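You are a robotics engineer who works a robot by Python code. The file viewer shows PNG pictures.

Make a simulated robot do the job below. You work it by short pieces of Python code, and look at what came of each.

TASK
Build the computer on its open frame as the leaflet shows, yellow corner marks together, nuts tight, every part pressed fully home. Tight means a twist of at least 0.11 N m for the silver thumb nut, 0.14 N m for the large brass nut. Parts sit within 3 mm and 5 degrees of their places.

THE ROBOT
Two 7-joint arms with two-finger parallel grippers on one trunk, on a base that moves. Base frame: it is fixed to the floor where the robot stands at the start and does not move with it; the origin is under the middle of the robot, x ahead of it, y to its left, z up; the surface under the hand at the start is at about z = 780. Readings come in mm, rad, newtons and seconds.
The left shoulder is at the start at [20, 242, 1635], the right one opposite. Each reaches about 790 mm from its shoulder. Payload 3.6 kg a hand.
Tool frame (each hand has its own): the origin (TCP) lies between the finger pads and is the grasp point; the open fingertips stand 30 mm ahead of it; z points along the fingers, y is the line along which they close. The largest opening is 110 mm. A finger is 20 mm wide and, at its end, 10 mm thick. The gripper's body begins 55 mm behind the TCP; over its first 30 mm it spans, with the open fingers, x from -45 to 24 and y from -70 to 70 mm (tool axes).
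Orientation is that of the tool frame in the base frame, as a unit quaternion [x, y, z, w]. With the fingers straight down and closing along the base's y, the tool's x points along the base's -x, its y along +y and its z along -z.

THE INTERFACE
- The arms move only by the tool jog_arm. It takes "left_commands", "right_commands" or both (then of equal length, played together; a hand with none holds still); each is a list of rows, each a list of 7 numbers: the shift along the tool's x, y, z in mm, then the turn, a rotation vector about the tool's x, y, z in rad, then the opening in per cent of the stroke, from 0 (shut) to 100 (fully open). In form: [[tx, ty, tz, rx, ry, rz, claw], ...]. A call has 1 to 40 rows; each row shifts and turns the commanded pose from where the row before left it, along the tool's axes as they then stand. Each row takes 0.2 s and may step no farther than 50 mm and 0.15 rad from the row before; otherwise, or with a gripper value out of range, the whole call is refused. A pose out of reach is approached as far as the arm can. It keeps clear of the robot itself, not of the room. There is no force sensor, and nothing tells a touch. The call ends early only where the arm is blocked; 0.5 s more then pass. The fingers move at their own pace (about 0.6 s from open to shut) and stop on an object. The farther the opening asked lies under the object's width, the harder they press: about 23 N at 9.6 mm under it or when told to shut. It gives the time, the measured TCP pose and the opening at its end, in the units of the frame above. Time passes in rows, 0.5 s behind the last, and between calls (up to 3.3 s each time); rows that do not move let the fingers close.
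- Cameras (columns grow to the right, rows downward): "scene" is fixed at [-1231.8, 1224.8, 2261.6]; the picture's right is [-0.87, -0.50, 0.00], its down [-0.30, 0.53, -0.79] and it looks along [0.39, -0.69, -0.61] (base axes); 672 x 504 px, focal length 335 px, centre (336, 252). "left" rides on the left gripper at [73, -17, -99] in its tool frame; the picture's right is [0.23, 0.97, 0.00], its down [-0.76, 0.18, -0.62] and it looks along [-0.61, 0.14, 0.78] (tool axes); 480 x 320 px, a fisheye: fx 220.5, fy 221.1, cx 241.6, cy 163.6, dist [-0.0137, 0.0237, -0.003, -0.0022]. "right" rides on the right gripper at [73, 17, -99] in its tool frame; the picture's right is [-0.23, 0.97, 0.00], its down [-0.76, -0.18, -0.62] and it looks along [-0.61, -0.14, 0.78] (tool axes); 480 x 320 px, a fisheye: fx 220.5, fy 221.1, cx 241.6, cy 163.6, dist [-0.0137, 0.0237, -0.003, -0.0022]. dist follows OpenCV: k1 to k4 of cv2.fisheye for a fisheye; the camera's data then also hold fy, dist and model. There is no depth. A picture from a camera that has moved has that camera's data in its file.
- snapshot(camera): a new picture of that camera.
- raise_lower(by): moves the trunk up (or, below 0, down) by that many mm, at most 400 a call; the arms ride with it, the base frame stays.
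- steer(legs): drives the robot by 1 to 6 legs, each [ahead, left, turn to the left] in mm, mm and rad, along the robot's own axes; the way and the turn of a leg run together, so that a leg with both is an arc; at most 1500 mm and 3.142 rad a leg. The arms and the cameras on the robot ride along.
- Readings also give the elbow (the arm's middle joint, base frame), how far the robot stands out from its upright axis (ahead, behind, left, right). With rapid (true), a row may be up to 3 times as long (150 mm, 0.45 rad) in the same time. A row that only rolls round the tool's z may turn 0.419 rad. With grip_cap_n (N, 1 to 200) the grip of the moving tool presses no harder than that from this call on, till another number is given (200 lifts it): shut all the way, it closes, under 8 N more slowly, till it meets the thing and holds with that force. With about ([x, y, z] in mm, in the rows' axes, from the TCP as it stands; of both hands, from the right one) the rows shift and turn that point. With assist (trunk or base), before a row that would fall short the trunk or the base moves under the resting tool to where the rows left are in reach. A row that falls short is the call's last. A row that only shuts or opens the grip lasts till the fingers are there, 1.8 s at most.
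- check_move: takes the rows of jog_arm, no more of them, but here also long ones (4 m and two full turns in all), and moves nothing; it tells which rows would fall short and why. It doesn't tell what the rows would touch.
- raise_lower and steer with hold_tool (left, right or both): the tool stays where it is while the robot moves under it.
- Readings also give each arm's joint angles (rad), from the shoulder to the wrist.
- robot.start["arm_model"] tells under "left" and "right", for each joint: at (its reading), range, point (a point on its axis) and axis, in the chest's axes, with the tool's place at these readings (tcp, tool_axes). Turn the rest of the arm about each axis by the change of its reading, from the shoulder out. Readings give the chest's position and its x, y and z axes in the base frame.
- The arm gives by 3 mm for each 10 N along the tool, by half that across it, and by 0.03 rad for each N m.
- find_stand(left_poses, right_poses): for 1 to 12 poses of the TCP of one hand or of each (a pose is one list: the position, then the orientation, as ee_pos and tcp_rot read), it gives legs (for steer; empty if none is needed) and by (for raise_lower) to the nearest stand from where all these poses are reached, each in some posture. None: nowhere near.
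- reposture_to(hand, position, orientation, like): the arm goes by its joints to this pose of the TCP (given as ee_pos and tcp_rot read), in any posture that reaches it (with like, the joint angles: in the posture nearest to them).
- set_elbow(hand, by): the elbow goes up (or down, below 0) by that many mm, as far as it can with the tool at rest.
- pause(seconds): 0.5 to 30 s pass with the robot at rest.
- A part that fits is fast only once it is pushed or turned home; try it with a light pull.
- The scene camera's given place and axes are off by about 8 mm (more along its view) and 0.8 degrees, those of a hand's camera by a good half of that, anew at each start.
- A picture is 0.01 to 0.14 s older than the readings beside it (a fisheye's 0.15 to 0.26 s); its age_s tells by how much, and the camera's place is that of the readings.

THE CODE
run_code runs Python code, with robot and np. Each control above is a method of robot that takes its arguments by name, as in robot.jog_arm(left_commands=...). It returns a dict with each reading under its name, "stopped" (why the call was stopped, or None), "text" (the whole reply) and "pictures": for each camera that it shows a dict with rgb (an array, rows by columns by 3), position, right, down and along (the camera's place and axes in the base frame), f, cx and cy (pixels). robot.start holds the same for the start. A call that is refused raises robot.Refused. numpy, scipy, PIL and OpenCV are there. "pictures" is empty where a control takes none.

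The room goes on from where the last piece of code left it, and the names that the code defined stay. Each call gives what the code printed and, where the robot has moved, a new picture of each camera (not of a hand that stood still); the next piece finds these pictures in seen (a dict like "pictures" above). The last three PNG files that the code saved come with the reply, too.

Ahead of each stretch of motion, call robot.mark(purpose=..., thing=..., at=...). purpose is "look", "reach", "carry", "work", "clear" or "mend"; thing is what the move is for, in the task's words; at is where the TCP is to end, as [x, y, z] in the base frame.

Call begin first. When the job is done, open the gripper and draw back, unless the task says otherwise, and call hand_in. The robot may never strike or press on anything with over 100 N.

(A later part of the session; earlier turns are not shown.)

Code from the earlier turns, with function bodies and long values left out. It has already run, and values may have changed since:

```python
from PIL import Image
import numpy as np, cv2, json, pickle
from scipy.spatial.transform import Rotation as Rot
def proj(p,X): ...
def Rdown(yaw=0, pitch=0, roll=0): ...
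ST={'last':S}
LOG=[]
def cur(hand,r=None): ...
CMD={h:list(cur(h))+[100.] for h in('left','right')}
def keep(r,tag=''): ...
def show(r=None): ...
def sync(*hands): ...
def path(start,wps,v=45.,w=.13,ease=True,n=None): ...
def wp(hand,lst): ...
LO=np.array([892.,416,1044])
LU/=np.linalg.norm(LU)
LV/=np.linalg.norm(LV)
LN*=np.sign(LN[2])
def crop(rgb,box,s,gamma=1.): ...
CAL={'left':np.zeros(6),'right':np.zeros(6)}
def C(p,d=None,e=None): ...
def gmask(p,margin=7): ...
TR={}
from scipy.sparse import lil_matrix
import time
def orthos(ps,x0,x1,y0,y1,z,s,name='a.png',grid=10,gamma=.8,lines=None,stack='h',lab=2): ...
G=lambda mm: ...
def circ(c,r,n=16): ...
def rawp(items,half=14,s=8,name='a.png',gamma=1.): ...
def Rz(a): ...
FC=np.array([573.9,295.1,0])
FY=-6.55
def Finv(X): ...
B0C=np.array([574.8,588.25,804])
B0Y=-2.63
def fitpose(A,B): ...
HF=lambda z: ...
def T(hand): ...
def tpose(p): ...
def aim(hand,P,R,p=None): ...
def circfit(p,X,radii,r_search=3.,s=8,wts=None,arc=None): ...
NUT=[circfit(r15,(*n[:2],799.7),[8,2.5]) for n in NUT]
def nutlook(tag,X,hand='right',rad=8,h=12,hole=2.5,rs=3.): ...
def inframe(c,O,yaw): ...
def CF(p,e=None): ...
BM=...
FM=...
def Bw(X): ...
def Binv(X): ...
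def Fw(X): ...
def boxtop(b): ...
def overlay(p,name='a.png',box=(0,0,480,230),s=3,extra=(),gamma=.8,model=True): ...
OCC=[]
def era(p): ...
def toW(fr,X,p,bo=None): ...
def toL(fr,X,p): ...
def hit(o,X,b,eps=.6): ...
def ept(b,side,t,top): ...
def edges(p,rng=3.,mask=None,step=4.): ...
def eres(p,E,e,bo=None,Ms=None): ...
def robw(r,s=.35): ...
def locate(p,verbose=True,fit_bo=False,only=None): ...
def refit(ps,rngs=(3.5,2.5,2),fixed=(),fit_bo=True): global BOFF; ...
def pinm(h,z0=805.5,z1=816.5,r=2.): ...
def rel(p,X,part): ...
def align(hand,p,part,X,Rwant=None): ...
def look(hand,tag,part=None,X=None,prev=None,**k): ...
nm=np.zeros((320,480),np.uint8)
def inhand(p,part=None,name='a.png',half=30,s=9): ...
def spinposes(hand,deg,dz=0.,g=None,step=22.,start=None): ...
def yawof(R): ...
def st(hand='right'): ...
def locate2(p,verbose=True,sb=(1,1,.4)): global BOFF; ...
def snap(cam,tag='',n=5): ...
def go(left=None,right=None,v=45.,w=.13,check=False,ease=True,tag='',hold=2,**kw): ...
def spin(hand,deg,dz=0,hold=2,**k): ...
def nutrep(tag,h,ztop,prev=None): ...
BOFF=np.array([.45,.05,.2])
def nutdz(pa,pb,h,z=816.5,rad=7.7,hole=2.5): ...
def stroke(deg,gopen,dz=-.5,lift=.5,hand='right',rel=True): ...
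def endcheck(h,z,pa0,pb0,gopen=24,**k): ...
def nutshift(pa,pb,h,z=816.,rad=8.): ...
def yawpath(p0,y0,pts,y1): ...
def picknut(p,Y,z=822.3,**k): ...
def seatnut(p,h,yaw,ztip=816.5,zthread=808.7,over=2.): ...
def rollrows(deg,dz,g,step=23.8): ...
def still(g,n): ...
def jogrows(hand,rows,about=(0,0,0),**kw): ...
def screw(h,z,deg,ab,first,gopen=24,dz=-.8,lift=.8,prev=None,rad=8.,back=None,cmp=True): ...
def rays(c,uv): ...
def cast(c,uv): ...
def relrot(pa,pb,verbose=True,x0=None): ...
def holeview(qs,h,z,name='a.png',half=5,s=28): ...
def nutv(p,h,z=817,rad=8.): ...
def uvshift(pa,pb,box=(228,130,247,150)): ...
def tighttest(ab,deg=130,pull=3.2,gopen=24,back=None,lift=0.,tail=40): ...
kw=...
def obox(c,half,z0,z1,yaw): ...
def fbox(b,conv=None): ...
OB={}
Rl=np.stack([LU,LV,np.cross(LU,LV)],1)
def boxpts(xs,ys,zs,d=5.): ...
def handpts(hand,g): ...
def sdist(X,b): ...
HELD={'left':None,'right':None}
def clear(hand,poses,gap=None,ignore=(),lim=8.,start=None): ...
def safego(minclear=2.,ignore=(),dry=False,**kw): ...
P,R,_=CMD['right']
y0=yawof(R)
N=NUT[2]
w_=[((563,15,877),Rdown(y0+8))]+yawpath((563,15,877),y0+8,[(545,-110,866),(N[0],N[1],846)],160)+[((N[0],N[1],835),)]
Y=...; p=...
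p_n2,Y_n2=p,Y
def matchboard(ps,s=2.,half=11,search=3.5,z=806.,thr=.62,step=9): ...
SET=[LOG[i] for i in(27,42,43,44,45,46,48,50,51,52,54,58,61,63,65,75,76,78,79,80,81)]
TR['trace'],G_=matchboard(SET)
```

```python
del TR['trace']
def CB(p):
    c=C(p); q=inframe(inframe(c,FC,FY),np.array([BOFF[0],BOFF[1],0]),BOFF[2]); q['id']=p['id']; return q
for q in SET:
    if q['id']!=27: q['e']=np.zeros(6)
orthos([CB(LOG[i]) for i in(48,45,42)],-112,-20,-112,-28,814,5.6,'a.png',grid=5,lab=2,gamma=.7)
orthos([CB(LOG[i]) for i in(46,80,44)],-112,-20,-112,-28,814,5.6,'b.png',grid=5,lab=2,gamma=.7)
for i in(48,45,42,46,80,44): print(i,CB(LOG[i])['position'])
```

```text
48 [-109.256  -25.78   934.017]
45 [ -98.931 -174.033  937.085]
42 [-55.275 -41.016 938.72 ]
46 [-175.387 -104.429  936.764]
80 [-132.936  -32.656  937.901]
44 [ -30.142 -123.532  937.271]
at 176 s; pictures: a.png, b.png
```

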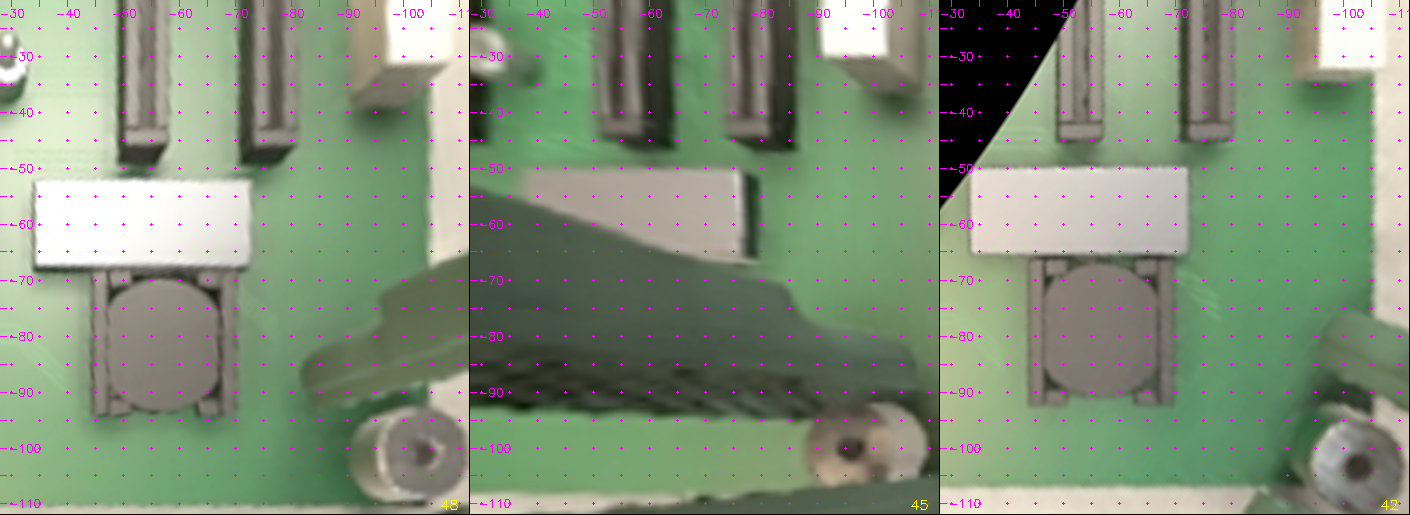

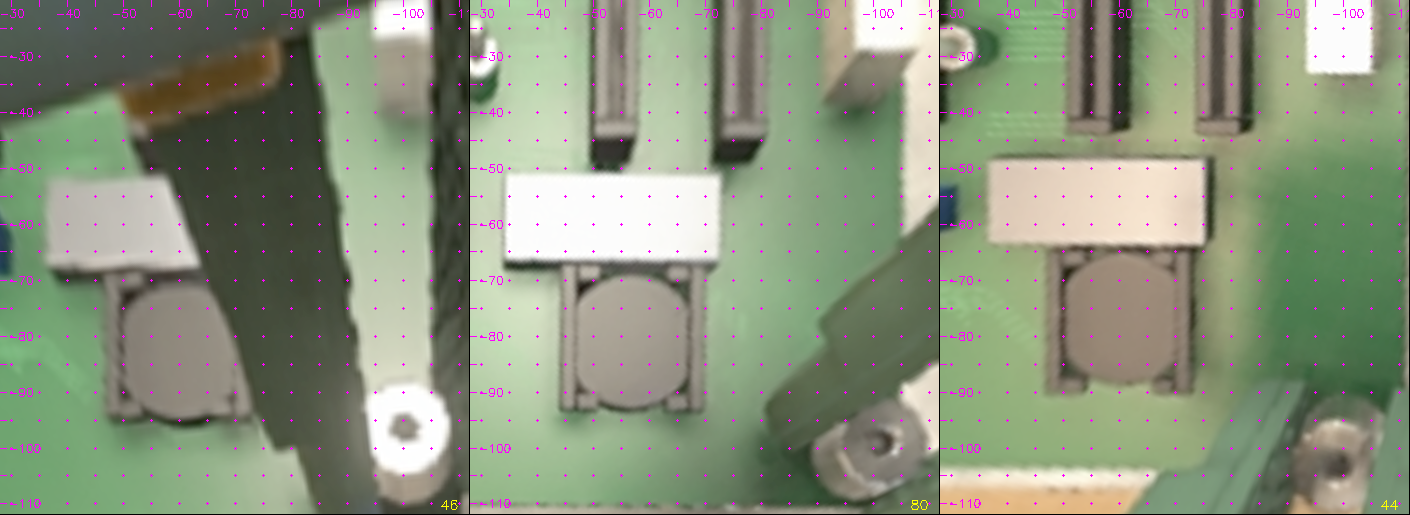

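```python
ZB=806.
BM={'board':[-109.5,109.5,-109.5,109.5,804.2,ZB],'chip':[-66,-50,-74.3,-34.5,ZB,811],'atx':[-34,21,-105,-93,ZB,819],
 'pcie':[-64.5,-54.7,-25.5,66,ZB,815],'x1':[-98,-89,36.5,68.5,ZB,815],'ram1':[-44.7,90,-58.3,-50.1,ZB,814],'ram2':[-44.7,90,-81.3,-73.1,ZB,814],
 'cpu':[22,70,-10,38,ZB,810],'m2':[-38.3,-22,-22,63.5,ZB,809],'bat':[-92.5,-66.5,-71.6,-45.6,ZB,809.6],'io':[-30,66,84,109.5,ZB,838],'vrm':[5,67,66,81.5,ZB,826]}
PRI={k:{n:list(b) for n,b in M.items()} for k,M in(('B',BM),('F',FM))}
SKIP={('bat',1),('chip',0),('m2',2),('m2',3),('io',3)}; TOPS={'plate'}
OCC[:]=[('B',[a_-9,a_+9,b_-9,b_+9,806,820,30]) for a_ in(-100,100) for b_ in(-100,100)]+[('B',[-4,4,10,18,806,833,0]),('B',[88,96,10,18,806,833,0]),('B',[-45,-16,-35,-6,806,812,0]),('B',[-45,-16,46,74,806,812,0])]
def toW(fr,X,p,bo=None):
    X=np.asarray(X,float)
    if fr=='F': return Fw(X)
    if era(p)=='B0': return (X-[0,0,ZB])@Rz(B0Y).T+B0C
    bo=BOFF if bo is None else bo
    return (X@Rz(bo[2]).T+[bo[0],bo[1],0])@Rz(FY).T+FC
def toL(fr,X,p):
    if fr=='F': return Finv(X)
    return (np.asarray(X)-B0C)@Rz(B0Y)+[0,0,ZB] if era(p)=='B0' else Binv(X)
def edges(p,rng=3.,mask=None,step=5.):
    c=C(p); m=gmask(p,5)
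    if p.get('mask') is not None: m=m|p['mask']
    A=p['rgb'].astype(np.float32); ch={'B':cv2.GaussianBlur(A[...,1]-A[...,0]*.62-A[...,2]*.38,(0,0),.6),'F':cv2.GaussianBlur(A.mean(2),(0,0),.6)}; chp=cv2.GaussianBlur(A[...,2],(0,0),.6); out=[]
    sets=[('F',FM)]+([('B',BM)] if era(p)!='none' else [])
    for fr,M in sets:
        o=toL(fr,c['position'],p)
        for nm_,b in M.items():
            if nm_ in SKIP: continue
            for side in range(4):
                if (nm_,side) in SKIP: continue
                L=(b[3]-b[2]) if side<2 else (b[1]-b[0]); n=max(2,int(L/step)); t=np.linspace(2/L,1-2/L,n)
                vis_=(o[side//2]<b[side]) if side%2==0 else (o[side//2]>b[side]); top=(nm_ in TOPS) or not vis_
                if nm_ in('io','vrm') and vis_: continue      # mirror-like sides
                X=ept(b,side,t,top); W=toW(fr,X,p); W2=toW(fr,ept(b,side,t+.2/L,top),p); ow=np.zeros(3); ow[side//2]=.3 if side%2 else -.3; W3=toW(fr,X+ow,p)
                ok=np.ones(n,bool)
                for f2,M2 in sets:
                    for n2,b2 in list(M2.items())+[('o',bb) for ff,bb in OCC if ff==f2 and p['id']>=bb[6]]:
                        if n2==nm_ or n2=='plate' or (n2=='board' and fr=='B'): continue
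                        g=[b2[0]-2,b2[1]+2,b2[2]-2,b2[3]+2,b2[4],b2[5]]; ol=toL(f2,c['position'],p); Wl=toL(f2,W,p)
                        ok&=~hit(ol,Wl,g,0)
                        if fr=='B' and f2=='B' and top and nm_!='board':
                            Wb=ol+(Wl-ol)*((ZB-ol[2])/(Wl[:,2]-ol[2]))[:,None]; ok&=~hit(ol,Wb,g,0)&(np.abs(Wb[:,:2]).max(1)<107)
                uv=proj(c,W); tn=proj(c,W2)-uv; tn/=np.linalg.norm(tn,axis=1,keepdims=True)+1e-9; nr=np.c_[-tn[:,1],tn[:,0]]; nr*=np.sign(((proj(c,W3)-uv)*nr).sum(1))[:,None]
                iu=np.round(uv).astype(int); ok&=(iu[:,0]>4)&(iu[:,0]<475)&(iu[:,1]>4)&(iu[:,1]<315)
                ok[ok]&=m[iu[ok,1],iu[ok,0]]==0
                if not ok.any(): continue
                t,uv,nr,tn=t[ok],uv[ok],nr[ok],tn[ok]; s=np.arange(-rng-.5,rng+.51,.25); pr=0; img=chp if nm_=='plate' else ch[fr]
                for k in(-1.5,0,1.5):
                    g=(uv[:,None]+s[None,:,None]*nr[:,None]+k*tn[:,None]).astype(np.float32); pr=pr+cv2.remap(img,g[...,0],g[...,1],cv2.INTER_CUBIC)/3
                gr=(pr[:,4:]-pr[:,:-4])*(-1 if nm_ in('board','plate') else 1); ss=s[2:-2]; j=gr.argmax(1); mx=gr.max(1)
                w=np.clip(gr-.6*mx[:,None],0,None)*(np.abs(ss[None]-ss[j][:,None])<1.8); off=(w*ss).sum(1)/(w.sum(1)+1e-9)
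                k=(mx>(3.5 if fr=='B' else 9))&(j>0)&(j<len(ss)-1)
                if k.sum()>=2: out.append(dict(fr=fr,nm=nm_,side=side,top=top,t=t[k],uv=uv[k]+off[k,None]*nr[k],nr=nr[k],w=min(1,np.sqrt(4/k.sum()))))
    return out
PS=np.array([.8,.8,.8,.0025,.0025,.0025])
def refit(ps,rngs=(3.5,2.5,2),fitcal=True,loose=()):
    global BOFF
    from scipy.optimize._numdiff import approx_derivative,group_columns
    keys=[(k,n,i) for k,M in(('B',BM),('F',FM)) for n in M for i in(0,1,2,3,5) if not(n in('board',) and i==5)]; nk=len(keys); Mm={'B':BM,'F':FM}
    pv=np.array([PRI[k][n][i] for k,n,i in keys]); sc6=np.array([1,1,1,.003,.003,.003]); cal0=CALP.copy()
    for rng in rngs:
        Es=[edges(p,rng) for p in ps]; sg=[PS*(2.5 if p['id'] in loose else 1) for p in ps]; o=nk+3+6+1
        x=np.r_[[Mm[k][n][i] for k,n,i in keys],BOFF,CAL['right']/sc6,BM['board'][5],np.concatenate([p.get('e',np.zeros(6))/s_ for p,s_ in zip(ps,sg)])]
        def un(x):
            Ms={k:{n:list(b) for n,b in M.items()} for k,M in Mm.items()}
            for (k,n,i),v in zip(keys,x): Ms[k][n][i]=v
            for n,b in Ms['B'].items():
                if n=='board': b[5]=x[nk+9]; b[4]=x[nk+9]-1.8
                else: b[4]=x[nk+9]
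            for n,b in Ms['F'].items():
                if n!='plate': b[4]=Ms['F']['plate'][5]
            return Ms
        def f(x):
            Ms=un(x); out=[]; CAL['right']=x[nk+3:nk+9]*sc6
            for j,(p,E) in enumerate(zip(ps,Es)):
                r,w=eres(p,E,x[o+6*j:o+6+6*j]*sg[j],x[nk:nk+3],Ms); out.append(robw(r,.4 if rng<3 else .7)*w)
            return np.r_[np.concatenate(out),(x[:nk]-pv)/1.2,x[nk:nk+3]/np.array([1,1,.4]),(x[nk+3:nk+9]*sc6-cal0)/np.array([.5,.3,.8,.0015,.002,.0015])*(1 if fitcal else 100),(x[nk+9]-806)/1.5,x[o:]]
        r0_=f(x); J=lil_matrix((len(r0_),len(x)),dtype=int); r=0; kidx={k:i for i,k in enumerate(keys)}
        for j,E in enumerate(Es):
            for g in E:
                n=len(g['t']); cols=[kidx[k] for k in keys if k[:2]==(g['fr'],g['nm'])]+[kidx[('F','plate',5)]]+list(range(nk,o))+list(range(o+6*j,o+6*j+6))
                J[r:r+n,cols]=1; r+=n
        for i in range(len(x)): J[r+i,i]=1
        grp=group_columns(J)
        for it in range(5):
            Jm=approx_derivative(f,x,method='2-point',abs_step=1e-4,sparsity=(J,grp),f0=r0_).toarray(); H=Jm.T@Jm; dx=-np.linalg.solve(H,Jm.T@r0_)
            for a in(1,.5,.2):
                r1_=f(x+a*dx)
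                if r1_@r1_<r0_@r0_: x=x+a*dx; r0_=r1_; break
        Ms=un(x); BM.update(Ms['B']); FM.update(Ms['F']); BOFF=x[nk:nk+3].copy(); CAL['right']=x[nk+3:nk+9]*sc6
        for j,p in enumerate(ps): p['e']=x[o+6*j:o+6+6*j]*sg[j]
    for n,b in list(BM.items())+list(FM.items()): print(n,np.round(b,1))
    print('BOFF',BOFF,'CAL',CAL['right'][:3],np.degrees(CAL['right'][3:]))
    for p,E in zip(ps,Es): r,w=eres(p,E,p['e']); print(p['id'],len(r),np.median(np.abs(r)).round(2),p['e'][:3].round(2),np.degrees(p['e'][3:]).round(2))
CALP=CAL['right'].copy(); print(CALP[:3],np.degrees(CALP[3:]))
MP=[LOG[i] for i in(27,42,44,45,46,48,50,51,52,58,61,63,65,75,76,78,80,81,19,18,14,4,13,15,29)]
for q in MP: 
    if q['id']>=42: q['e']=np.zeros(6)
t0=time.time(); refit(MP,loose=(14,18,19,15,29,81,4)); print(time.time()-t0)
Image.fromarray(np.vstack([overlay(LOG[45],None),overlay(LOG[80],None)])).save('a.png')
```

```text
[-1.932  1.794  1.595] [ 0.18  -0.102 -0.447]
board [-109.2  109.8 -110.   109.8  804.1  805.9]
chip [-66.  -49.5 -74.  -34.2 805.9 810.2]
atx [ -33.4   21.2 -105.4  -94.2  805.9  817.8]
pcie [-63.5 -55.5 -25.4  65.6 805.9 813.7]
x1 [-97.4 -89.7  35.9  68.3 805.9 813.7]
ram1 [-44.6  89.8 -58.1 -50.4 805.9 813.4]
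ram2 [-44.7  90.2 -81.2 -73.3 805.9 813.1]
cpu [ 22.8  70.5  -9.7  37.5 805.9 811.7]
m2 [-37.4 -21.4 -22.   63.5 805.9 808.4]
bat [-91.9 -66.5 -71.  -45.2 805.9 810.7]
io [-30.   66.8  84.2 109.5 805.9 839.5]
vrm [  5.   66.7  65.6  81.5 805.9 826.7]
plate [-121.5  122.2 -214.2  122.2  784.5  791.5]
psu [   1.3  119.7 -207.1 -144.1  791.5  891.2]
rail1 [-115.3   -8.4 -159.4 -145.5  791.5  808.4]
rail2 [-115.2   -8.1 -201.4 -187.7  791.5  808.6]
BOFF [0.307 0.19  0.105] CAL [-1.822  1.714  2.665] [ 0.144 -0.155 -0.561]
27 517 0.18 [ 0.83 -0.05  0.42] [0.19 0.16 0.02]
42 212 0.13 [-0.28 -0.68 -1.14] [ 0.01  0.04 -0.18]
44 310 0.13 [-0.48  0.3   0.15] [ 0.17 -0.04  0.22]
45 262 0.11 [-0.59  0.03 -0.09] [ 0.05 -0.02  0.11]
46 211 0.18 [ 0.07  0.6  -0.59] [ 0.07  0.07 -0.01]
48 247 0.12 [0.71 0.5  0.29] [-0.06  0.07 -0.2 ]
50 320 0.12 [-0.2  -0.06  0.23] [ 0.12 -0.02 -0.05]
51 262 0.11 [ 0.04 -0.62  0.03] [-0.08  0.07  0.3 ]
52 212 0.18 [-0.27 -0.16  0.15] [0.12 0.08 0.05]
58 251 0.11 [-0.36 -0.25 -1.18] [ 0.    0.05 -0.14]
61 77 0.11 [ 0.25  0.79 -0.26] [0.01 0.06 0.04]
63 79 0.13 [-0.71 -0.04 -0.04] [0.02 0.09 0.03]
65 67 0.15 [-0.66  0.1  -0.38] [0.02 0.01 0.  ]
75 44 0.18 [ 0.28 -0.07 -0.08] [ 0.01 -0.02 -0.02]
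76 136 0.15 [-0.47  0.88  0.78] [ 0.1  -0.08 -0.11]
78 209 0.15 [-0.16 -0.23  0.42] [0.04 0.13 0.13]
80 234 0.1 [-0.69 -0.1   0.24] [ 0.15 -0.04  0.25]
81 357 0.15 [ 1.4  -0.37 -1.29] [ 0.07 -0.13  0.02]
19 200 0.17 [ 2.13 -1.4   0.55] [ 0.26  0.27 -0.09]
18 222 0.13 [ 0.74 -0.1  -0.55] [0.09 0.3  0.06]
14 120 0.11 [ 0.96 -0.94 -0.02] [ 0.27 -0.25 -0.58]
4 270 0.12 [0.28 0.62 1.32] [ 0.21  0.02 -0.  ]
13 361 0.19 [-0.85 -0.06 -0.19] [-0.04 -0.15  0.03]
15 206 0.18 [ 0.44 -0.93 -0.98] [ 0.   -0.11 -0.09]
29 185 0.23 [-1.69  1.03 -2.23] [-0.09 -0.41  0.23]
25.86920714378357
at 176 s; pictures: a.png
```

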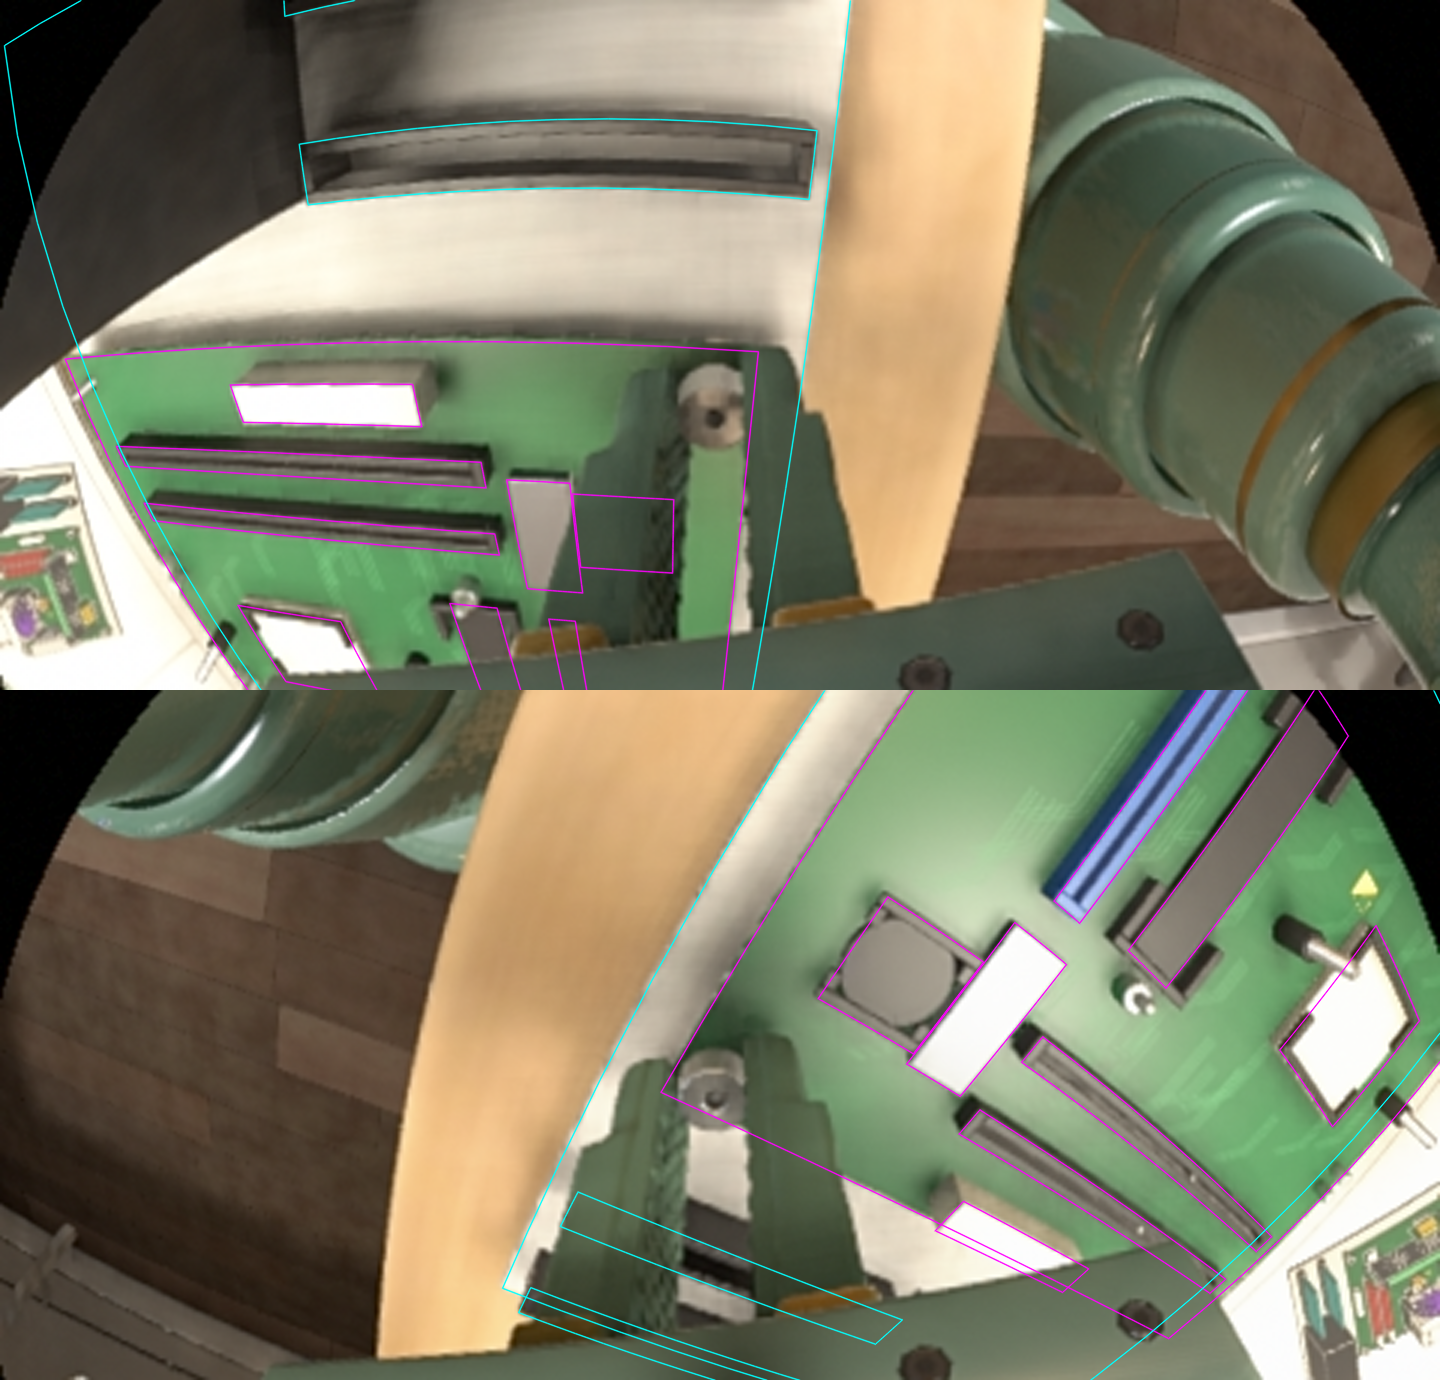

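```python
dzs=CAL['right'][2]-1.6; CAL['right'][2]=1.6
for M in(BM,FM,PRI['B'],PRI['F']):
    for b in M.values(): b[4]+=dzs; b[5]+=dzs
ZB=BM['board'][5]; print(ZB,dzs); CALP=CAL['right'].copy()
for n in('psu','rail1','rail2','plate'): OB[n]=fbox(FM[n])
for n,b in BM.items(): OB[n]=fbox(b,Bw)
p_n2['e']=np.zeros(6); Y=circfit(p_n2,Y_n2,[8,2.5]); print(Y)
del OB['nut2']
pg,NT=picknut(p_n2,Y,822.3); NB=NT+[0,0,12]
HELD['right']=boxpts((-7,7),(-7,7),(NT[2],NT[2]+12))
h2=HF(0)[2]
robot.mark(purpose='carry',thing='silver thumb nut',at=[h2[0],h2[1],844])
P,R,_=CMD['right']
w_=[(P+[0,0,25],)]+yawpath(P+[0,0,25],160,[(555,-95,895),(600,40,942),(650,165,942),(h2[0],h2[1],925)],235)+[((h2[0],h2[1],869),)]
if 13<ST['last']['right_finger_gap']<16 and safego(right=w_,w=.145):
    st(); p=snap('right','n2 over'); p['mask']=nm; locate(p); print(rel(p,(*h2[:2],817.5),NB))
    rawp([[(p,(*h2[:2],812),pinm(h2,807,817.5)),(p,(*h2[:2],812),[])]],half=14,s=16,name='b.png'); inhand(p,name='c.png')
```

```text
806.9182393034408 1.0653474922766146
[ 534.292 -149.05   799.7  ]
right [ 535.4 -148.8  822. ] yaw 160.0 c-m [-2.   1.   1.8] [-0.02 -0.04  0.04] gap 14.7 q7 -1.719 bow -0.1531 None
nut [ 534.692 -147.85   799.7  ] tool [-0.013 -0.397 22.97 ] P [ 534.467 -148.201  822.669]
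right clearance <8: none of 15 rows
every row is in reach
right [662.8 184.4 866.3] yaw -125.0 c-m [-1.  -0.1  2.7] [ 0.05 -0.1  -0.03] gap 14.7 q7 -2.07 bow -0.1533 None
loc 85 n 344 med 0.17 e [ 0.49 -0.49  0.82] [-0.03  0.14  0.  ] sd [0.12 0.16 0.29]
[ -0.305   0.634 -15.167]
at 182 s; pictures: scene, right, a.png, b.png, c.png
```

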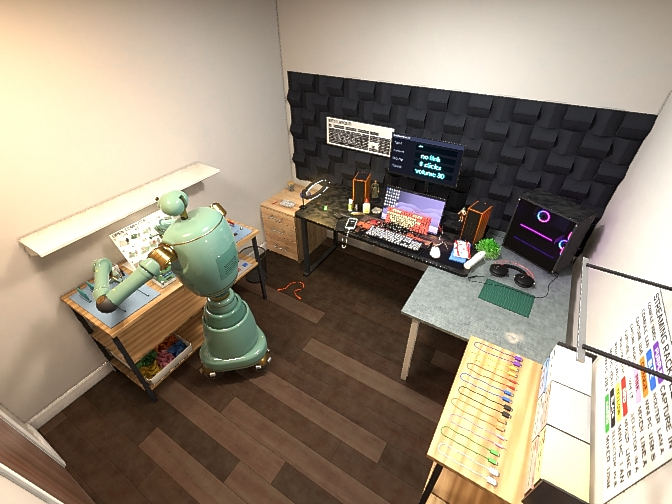

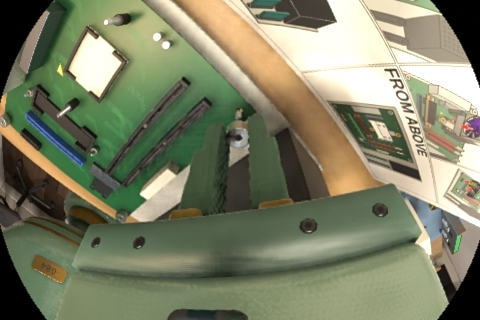

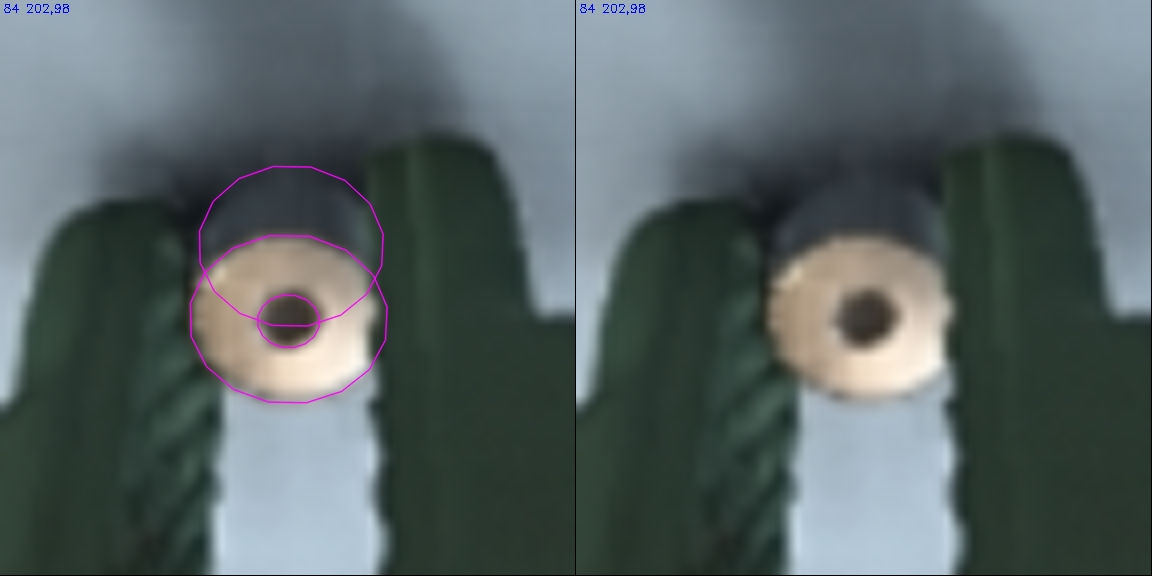

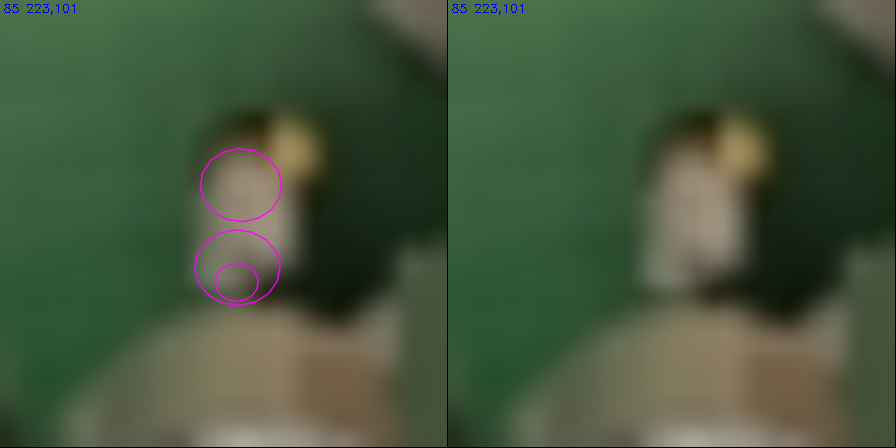

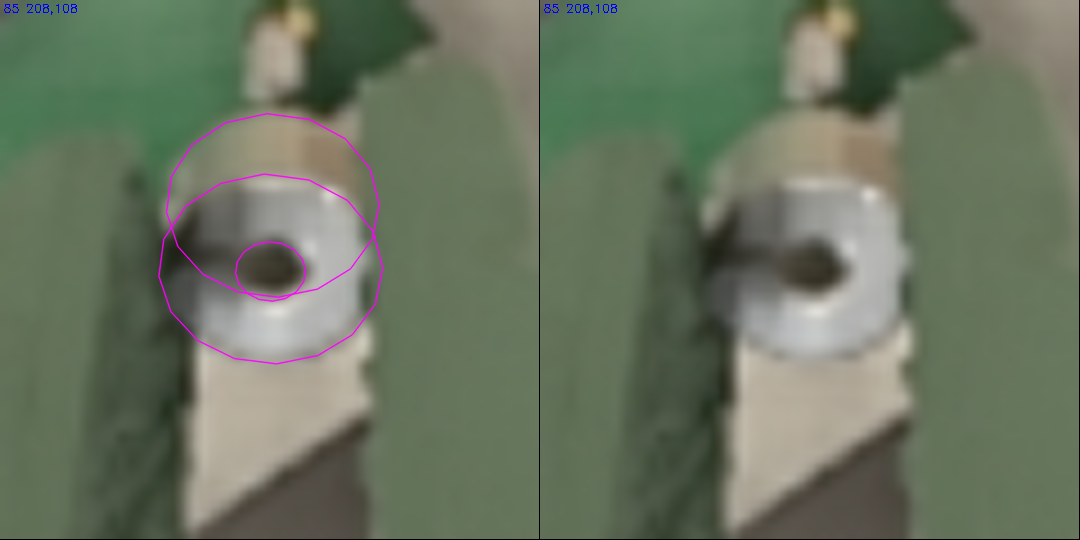

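```python
h2=h2+[.33,-.23,0]; NT=NT+[.25,0,0]; NB=NT+[0,0,12]
p=seatnut(p,h2,274,ztip=817.5,zthread=808.8,over=1.8)
```

```text
right [662.7 184.7 853.9] yaw -86.0 c-m [-0.9 -0.   1.4] [ 0.06 -0.3  -0.03] gap 14.7 q7 -2.78 bow -0.1533 None
loc 86 n 299 med 0.15 e [ 0.02 -0.26 -0.54] [ 0.12  0.07 -0.01] sd [0.12 0.13 0.25]
target - part [-0.04  0.24 -1.26] P [662.7 183.6 853.7] tilt [-0.09 -0.13 -0.  ]
right [662.1 185.1 842.8] yaw -86.0 c-m [-0.3 -0.2  0.8] [ 0.14 -0.38 -0.03] gap 14.7 q7 -2.808 bow -0.1529 None
loc 87 n 273 med 0.17 e [ 0.32 -0.57  0.19] [ 0.1   0.15 -0.1 ] sd [0.11 0.12 0.24]
target - part [0.29 0.53 0.62] P [662.5 183.3 843.1] tilt [-0.09 -0.29 -0.  ]
extra push 0.6567813700614806
at 185 s; pictures: scene, right, a.png
```

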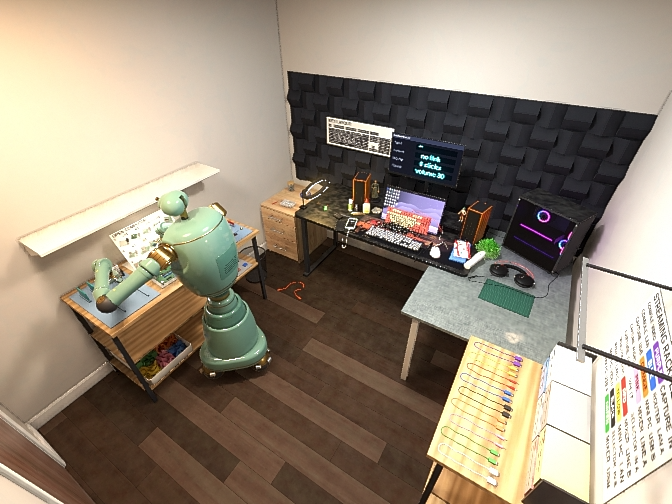

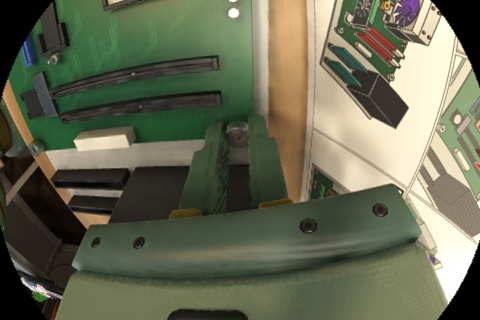

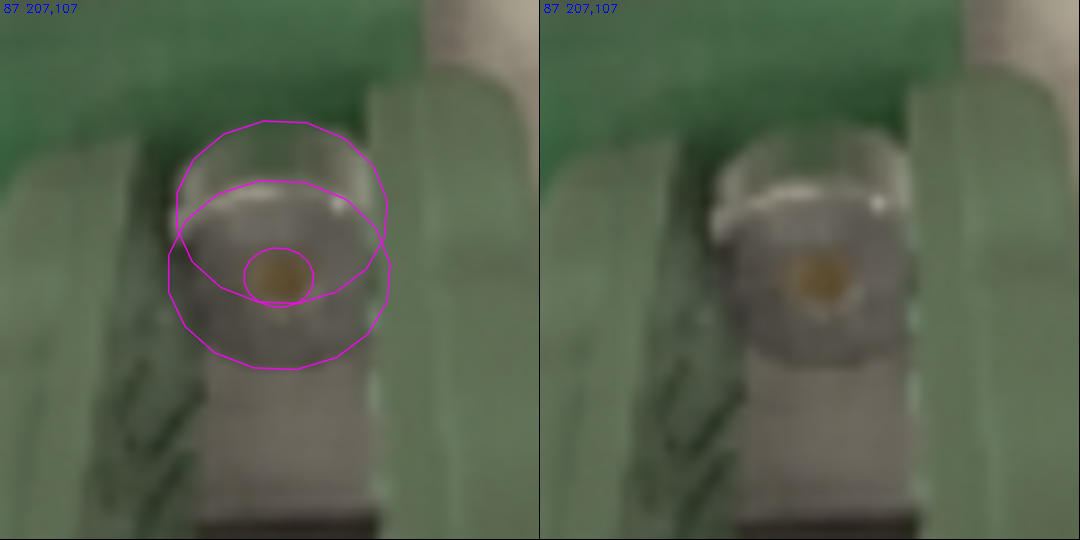

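```python
hb=Binv(h2); print(hb,BM['ram2'])
P,R=tpose(p); fl=[Binv(P+np.array([(sx*10,sy*y_,30) for sx,y_ in((-1,7.3),(1,7.3),(1,17.3),(-1,17.3),(-1,7.3))])@R.T) for sy in(-1,1)]
orthos([CB(p),CB(LOG[85])],70,125,-125,-65,814,11.5,'a.png',grid=5,lab=2,gamma=.6,lines=[circ((*hb[:2],814),20,48),circ((*hb[:2],814),23,48)]+fl)
```

```text
[  99.863 -100.564    0.   ] [np.float64(-44.727307326146885), np.float64(90.15157747203789), np.float64(-81.21938958013156), np.float64(-73.32898452172174), np.float64(806.9182393034408), np.float64(814.1604793104219)]
at 185 s; pictures: a.png
```

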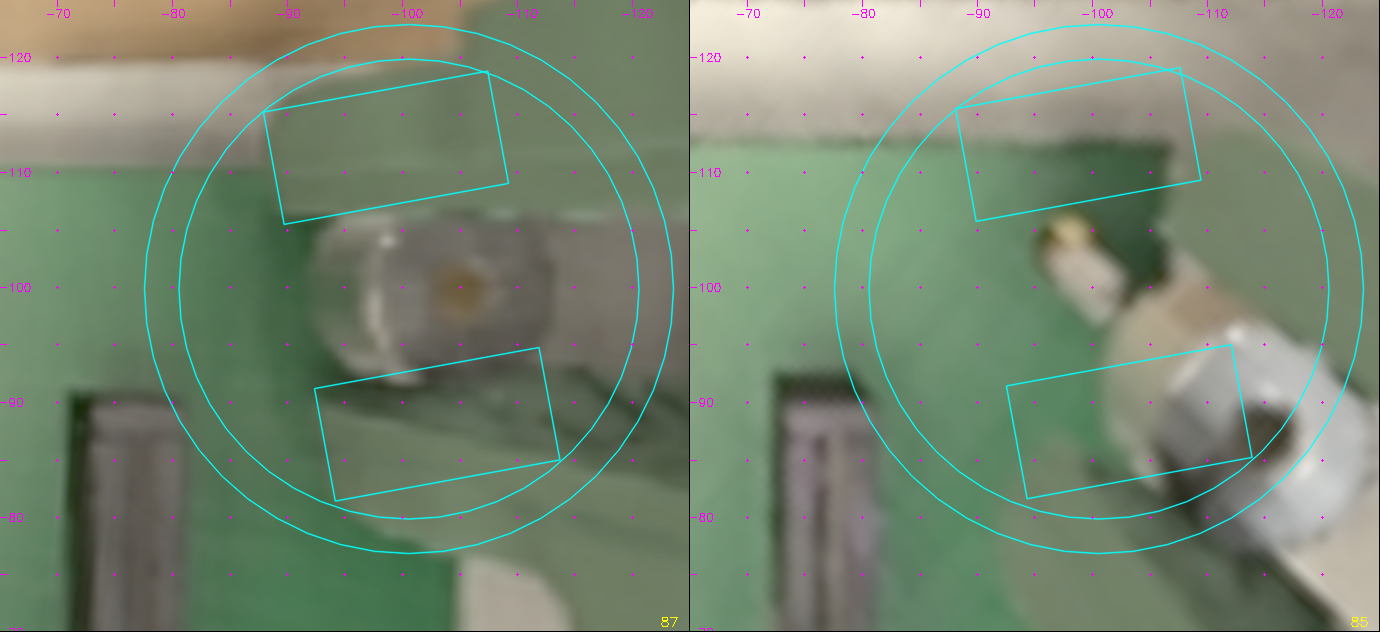

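```python
def strokerows(deg,gopen,up,down,dz,pull=0.,back=None):
    rows=[[0,0,0,0,0,0,G(gopen)],[0,0,-up,0,0,0,G(gopen)]] if up>.9 else [[0,0,-up,0,0,0,G(gopen)]]
    rows+=rollrows(-(back or deg),0,G(gopen))
    rows+=([[0,0,down,0,0,0,G(gopen)]] if down>.9 else [])+still(0,2)
    f=rollrows(deg,dz,0)
    if pull:
        for i in range(len(f)-8,len(f)-3): f[i][2]-=pull/5
    return rows,f
def runrows(rows,ab,chk=True):
    if chk:
        t=robot.check_move(right_commands=rows[:40])['text']
        if 'every row' not in t: print(t); raise RuntimeError('reach')
    return jogrows('right',rows,ab)
def teststroke(deg,gopen,up,down,ab,pull=2.6,z=818,rad=8.):
    a,f=strokerows(deg,gopen,up,down,0,pull); runrows(a+still(0,1),ab); p0=snap('right','tt0'); z0=cur('right')[0][2]
    runrows(f+still(0,2),ab); p1=snap('right','tt1'); st()
    print('hand rose (reading) %.1f; nut moved in picture'%(cur('right')[0][2]-z0),nutv(p1,None,z,rad)-nutv(p0,None,z,rad),'gap',p0['gap'],p1['gap'])
    Image.fromarray(np.hstack([crop(q['rgb'],(212,108,262,160),11,.8) for q in (p0,p1)])).save('a.png'); return p0,p1
robot.mark(purpose='work',thing='silver thumb nut',at=[h2[0],h2[1],842])
ab=(0,0,0); HELD['right']=None
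runrows(rollrows(328,-1.3,0),ab); st()
a,f=strokerows(328,22,4.5,4.3,-.4); runrows(a,ab); st(); q=snap('right','regrip'); inhand(q)
```

```text
right [662.  185.5 843. ] yaw -54.2 c-m [-0.2 -0.6 -0.7] [ 0.04 -0.17  0.09] gap 14.7 q7 2.859 bow -0.1525 None
right [662.2 184.5 840.2] yaw -85.9 c-m [-0.4  0.4  2.3] [ 0.05 -0.14 -0.11] gap 15.0 q7 -2.817 bow -0.1532 None
at 193 s; pictures: scene, a.png
```

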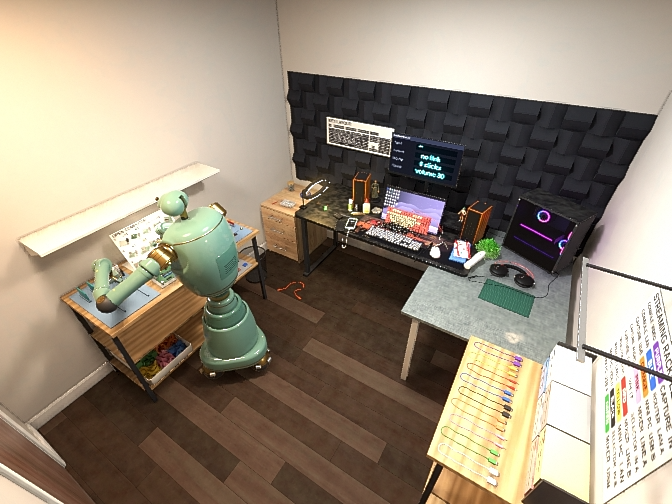

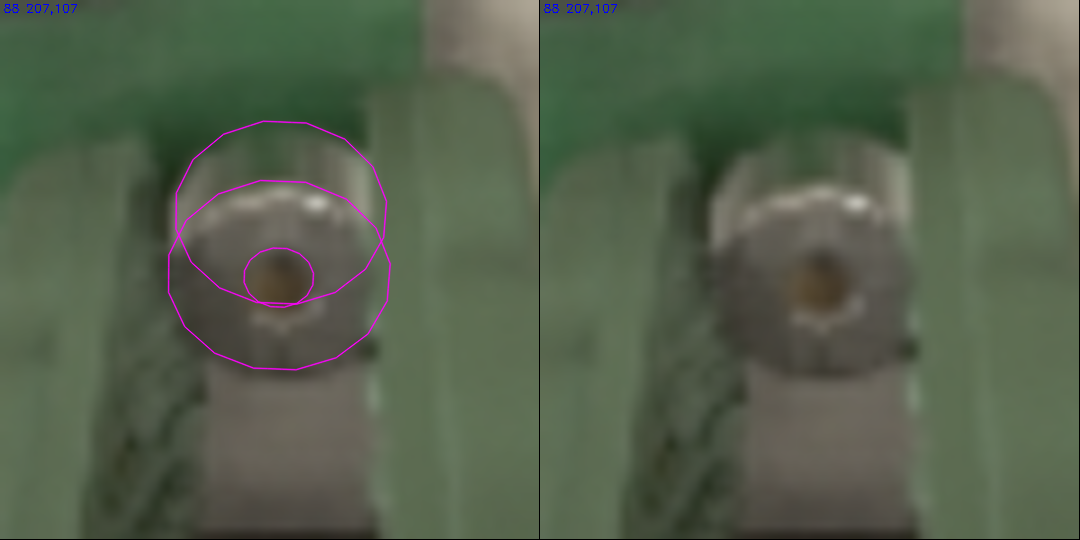

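```python
runrows(f,ab); st()
for k,(u,d) in enumerate(((5.6,4.9),(5.3,4.9))):
    a,f=strokerows(328,22,u,d,-.4); runrows(a+f,ab); st()
t0_,t1_=teststroke(328,22,5.3,5.3,ab)
```

```text
right [662.9 184.5 840.5] yaw -54.3 c-m [-1.1  0.4  1.6] [-0.02 -0.27  0.19] gap 14.6 q7 2.859 bow -0.1526 None
right [662.8 184.7 840.8] yaw -54.5 c-m [-1.   0.2  1.6] [-0.17 -0.32  0.45] gap 14.0 q7 2.868 bow -0.1526 None
right [663.4 183.9 841.6] yaw -54.1 c-m [-1.6  1.   0.8] [-0.07 -0.37  0.04] gap 14.0 q7 2.873 bow -0.1532 None
right [663.  183.9 844.1] yaw -54.1 c-m [-1.2  1.   0.9] [-0.06  0.14  0.04] gap 14.4 q7 2.887 bow -0.1528 None
hand rose (reading) 2.2; nut moved in picture [ 1.201 -3.723] gap 14.6 14.4
at 222 s; pictures: scene, right, a.png
```

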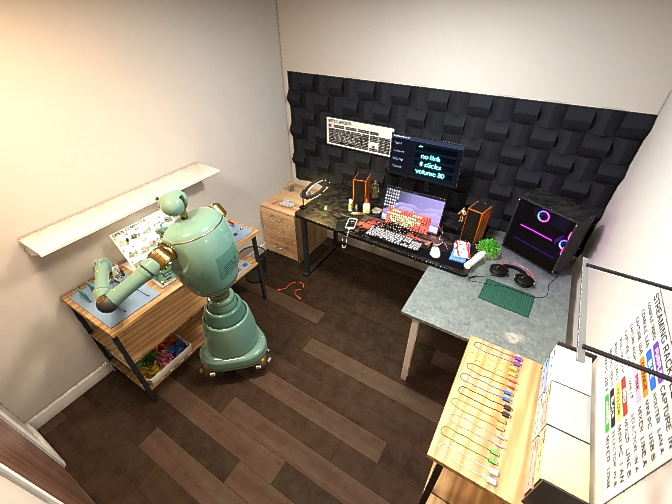

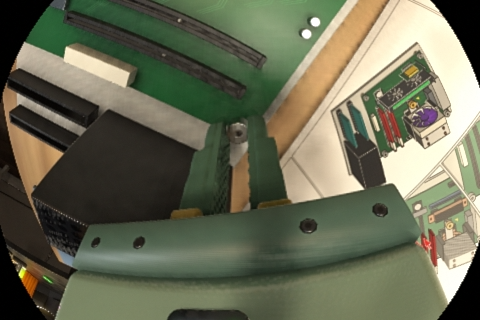

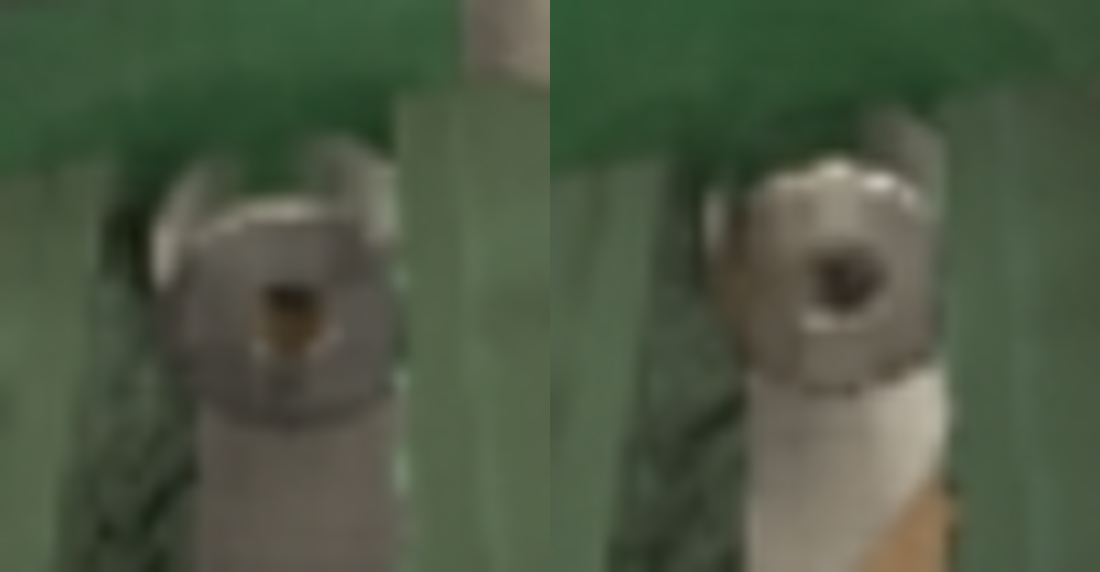

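```python
robot.mark(purpose='reach',thing='silver thumb nut',at=[*NUT[3][:2],822])
OB['fixnut2']=obox(HF(0)[2],(7,7),805,818,FY)
P,R,_=CMD['right']; y0=yawof(R); N=NUT[3]
w_=[(P+[0,0,2],None,G(25)),(P+[0,0,14],)]+yawpath(P+[0,0,14],y0,[(P[0],P[1]+3,925),(655,140,942),(645,20,938),(660,-190,905),(N[0],N[1],865)],165)+[((N[0],N[1],837),)]
if safego(right=w_,w=.145,ignore=('fixnut2','ram2','board')): st(); p,Y=nutlook('n3 hover',N)
```

```text
right clearance <8: none of 32 rows
every row is in reach
right [ 671.1 -218.7  836.1] yaw 164.8 c-m [-2.8  0.9  0.9] [-0.03 -0.23  0.17] gap 25.2 q7 -2.035 bow -0.1527 None
nut [ 668.269 -216.402  799.7  ] tool [-2.974 -1.234 36.599] P [ 671.007 -218.415  836.282]
at 229 s; pictures: scene, right, a.png
```

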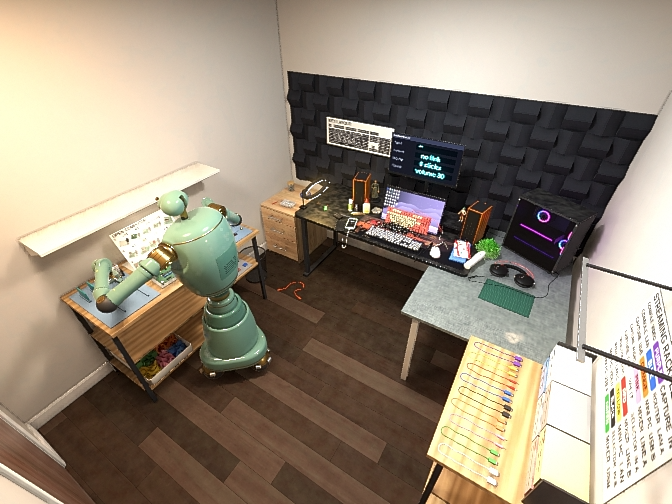

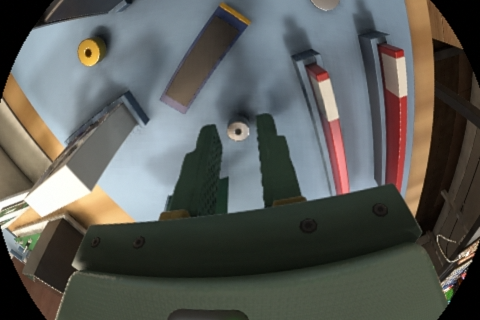

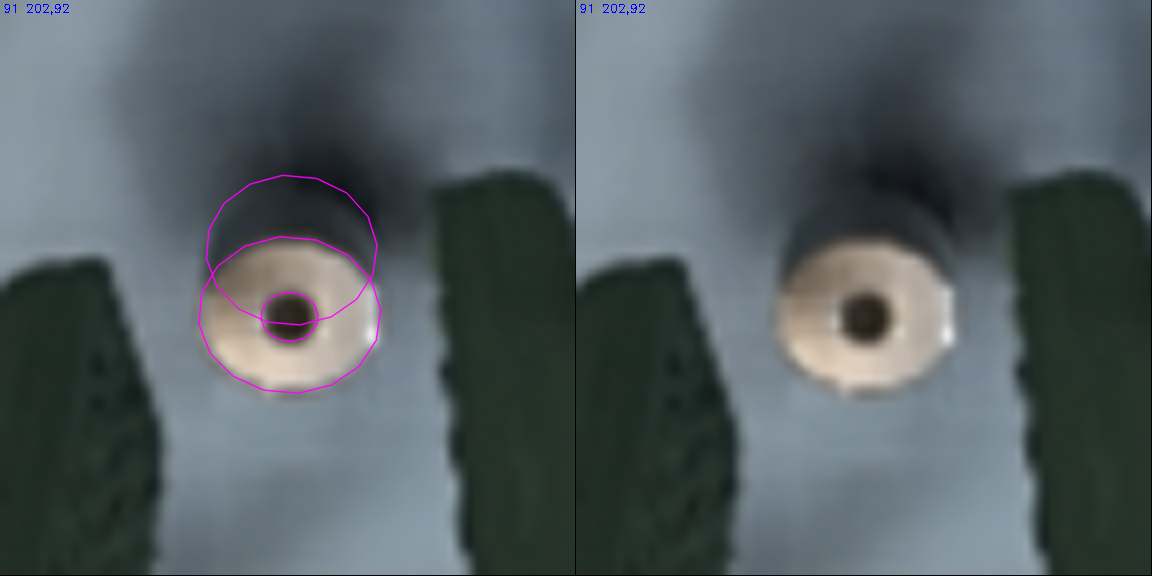

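```python
p_n3=p; del OB['nut3']
pg,NT=picknut(p,Y,822.3); NB=NT+[0,0,12]; p_n3g=pg
HELD['right']=boxpts((-7,7),(-7,7),(NT[2],NT[2]+12))
h3=HF(0)[3]
robot.mark(purpose='carry',thing='silver thumb nut',at=[h3[0],h3[1],844])
P,R,_=CMD['right']
w_=[(P+[0,0,30],)]+yawpath(P+[0,0,30],165,[(660,-185,905),(650,30,942),(660,200,942),(h3[0]-3,h3[1]-20,905),(h3[0],h3[1],890)],255)+[((h3[0]-1,h3[1],870),)]
if 13<ST['last']['right_finger_gap']<16 and safego(right=w_,w=.145):
    st(); p=snap('right','n3 over'); p['mask']=nm; locate(p); print(rel(p,(*h3[:2],817.5),NB))
    rawp([[(p,(*h3[:2],812),pinm(h3,807,817.5)),(p,(*h3[:2],812),[])]],half=14,s=16,name='b.png'); inhand(p,name='c.png')
```

```text
right [ 667.  -217.1  821.9] yaw 164.9 c-m [-1.5  1.3  1.1] [-0.01  0.16  0.06] gap 15.1 q7 -2.084 bow -0.1527 None
nut [ 666.469 -217.202  799.7  ] tool [ 0.256 -0.257 21.877] P [ 666.015 -217.328  821.575]
right clearance <8: none of 18 rows
every row is in reach
right [685.1 383.5 868.8] yaw -105.0 c-m [-1.4 -0.5  1.2] [-0.09 -0.07  0.02] gap 15.1 q7 -2.539 bow -0.1532 None
loc 93 n 118 med 0.1 e [ 0.29 -0.13  0.77] [ 0.16 -0.06  0.02] sd [0.17 0.24 0.31]
[ -0.184  -0.424 -18.681]
at 235 s; pictures: scene, right, a.png, b.png, c.png
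```

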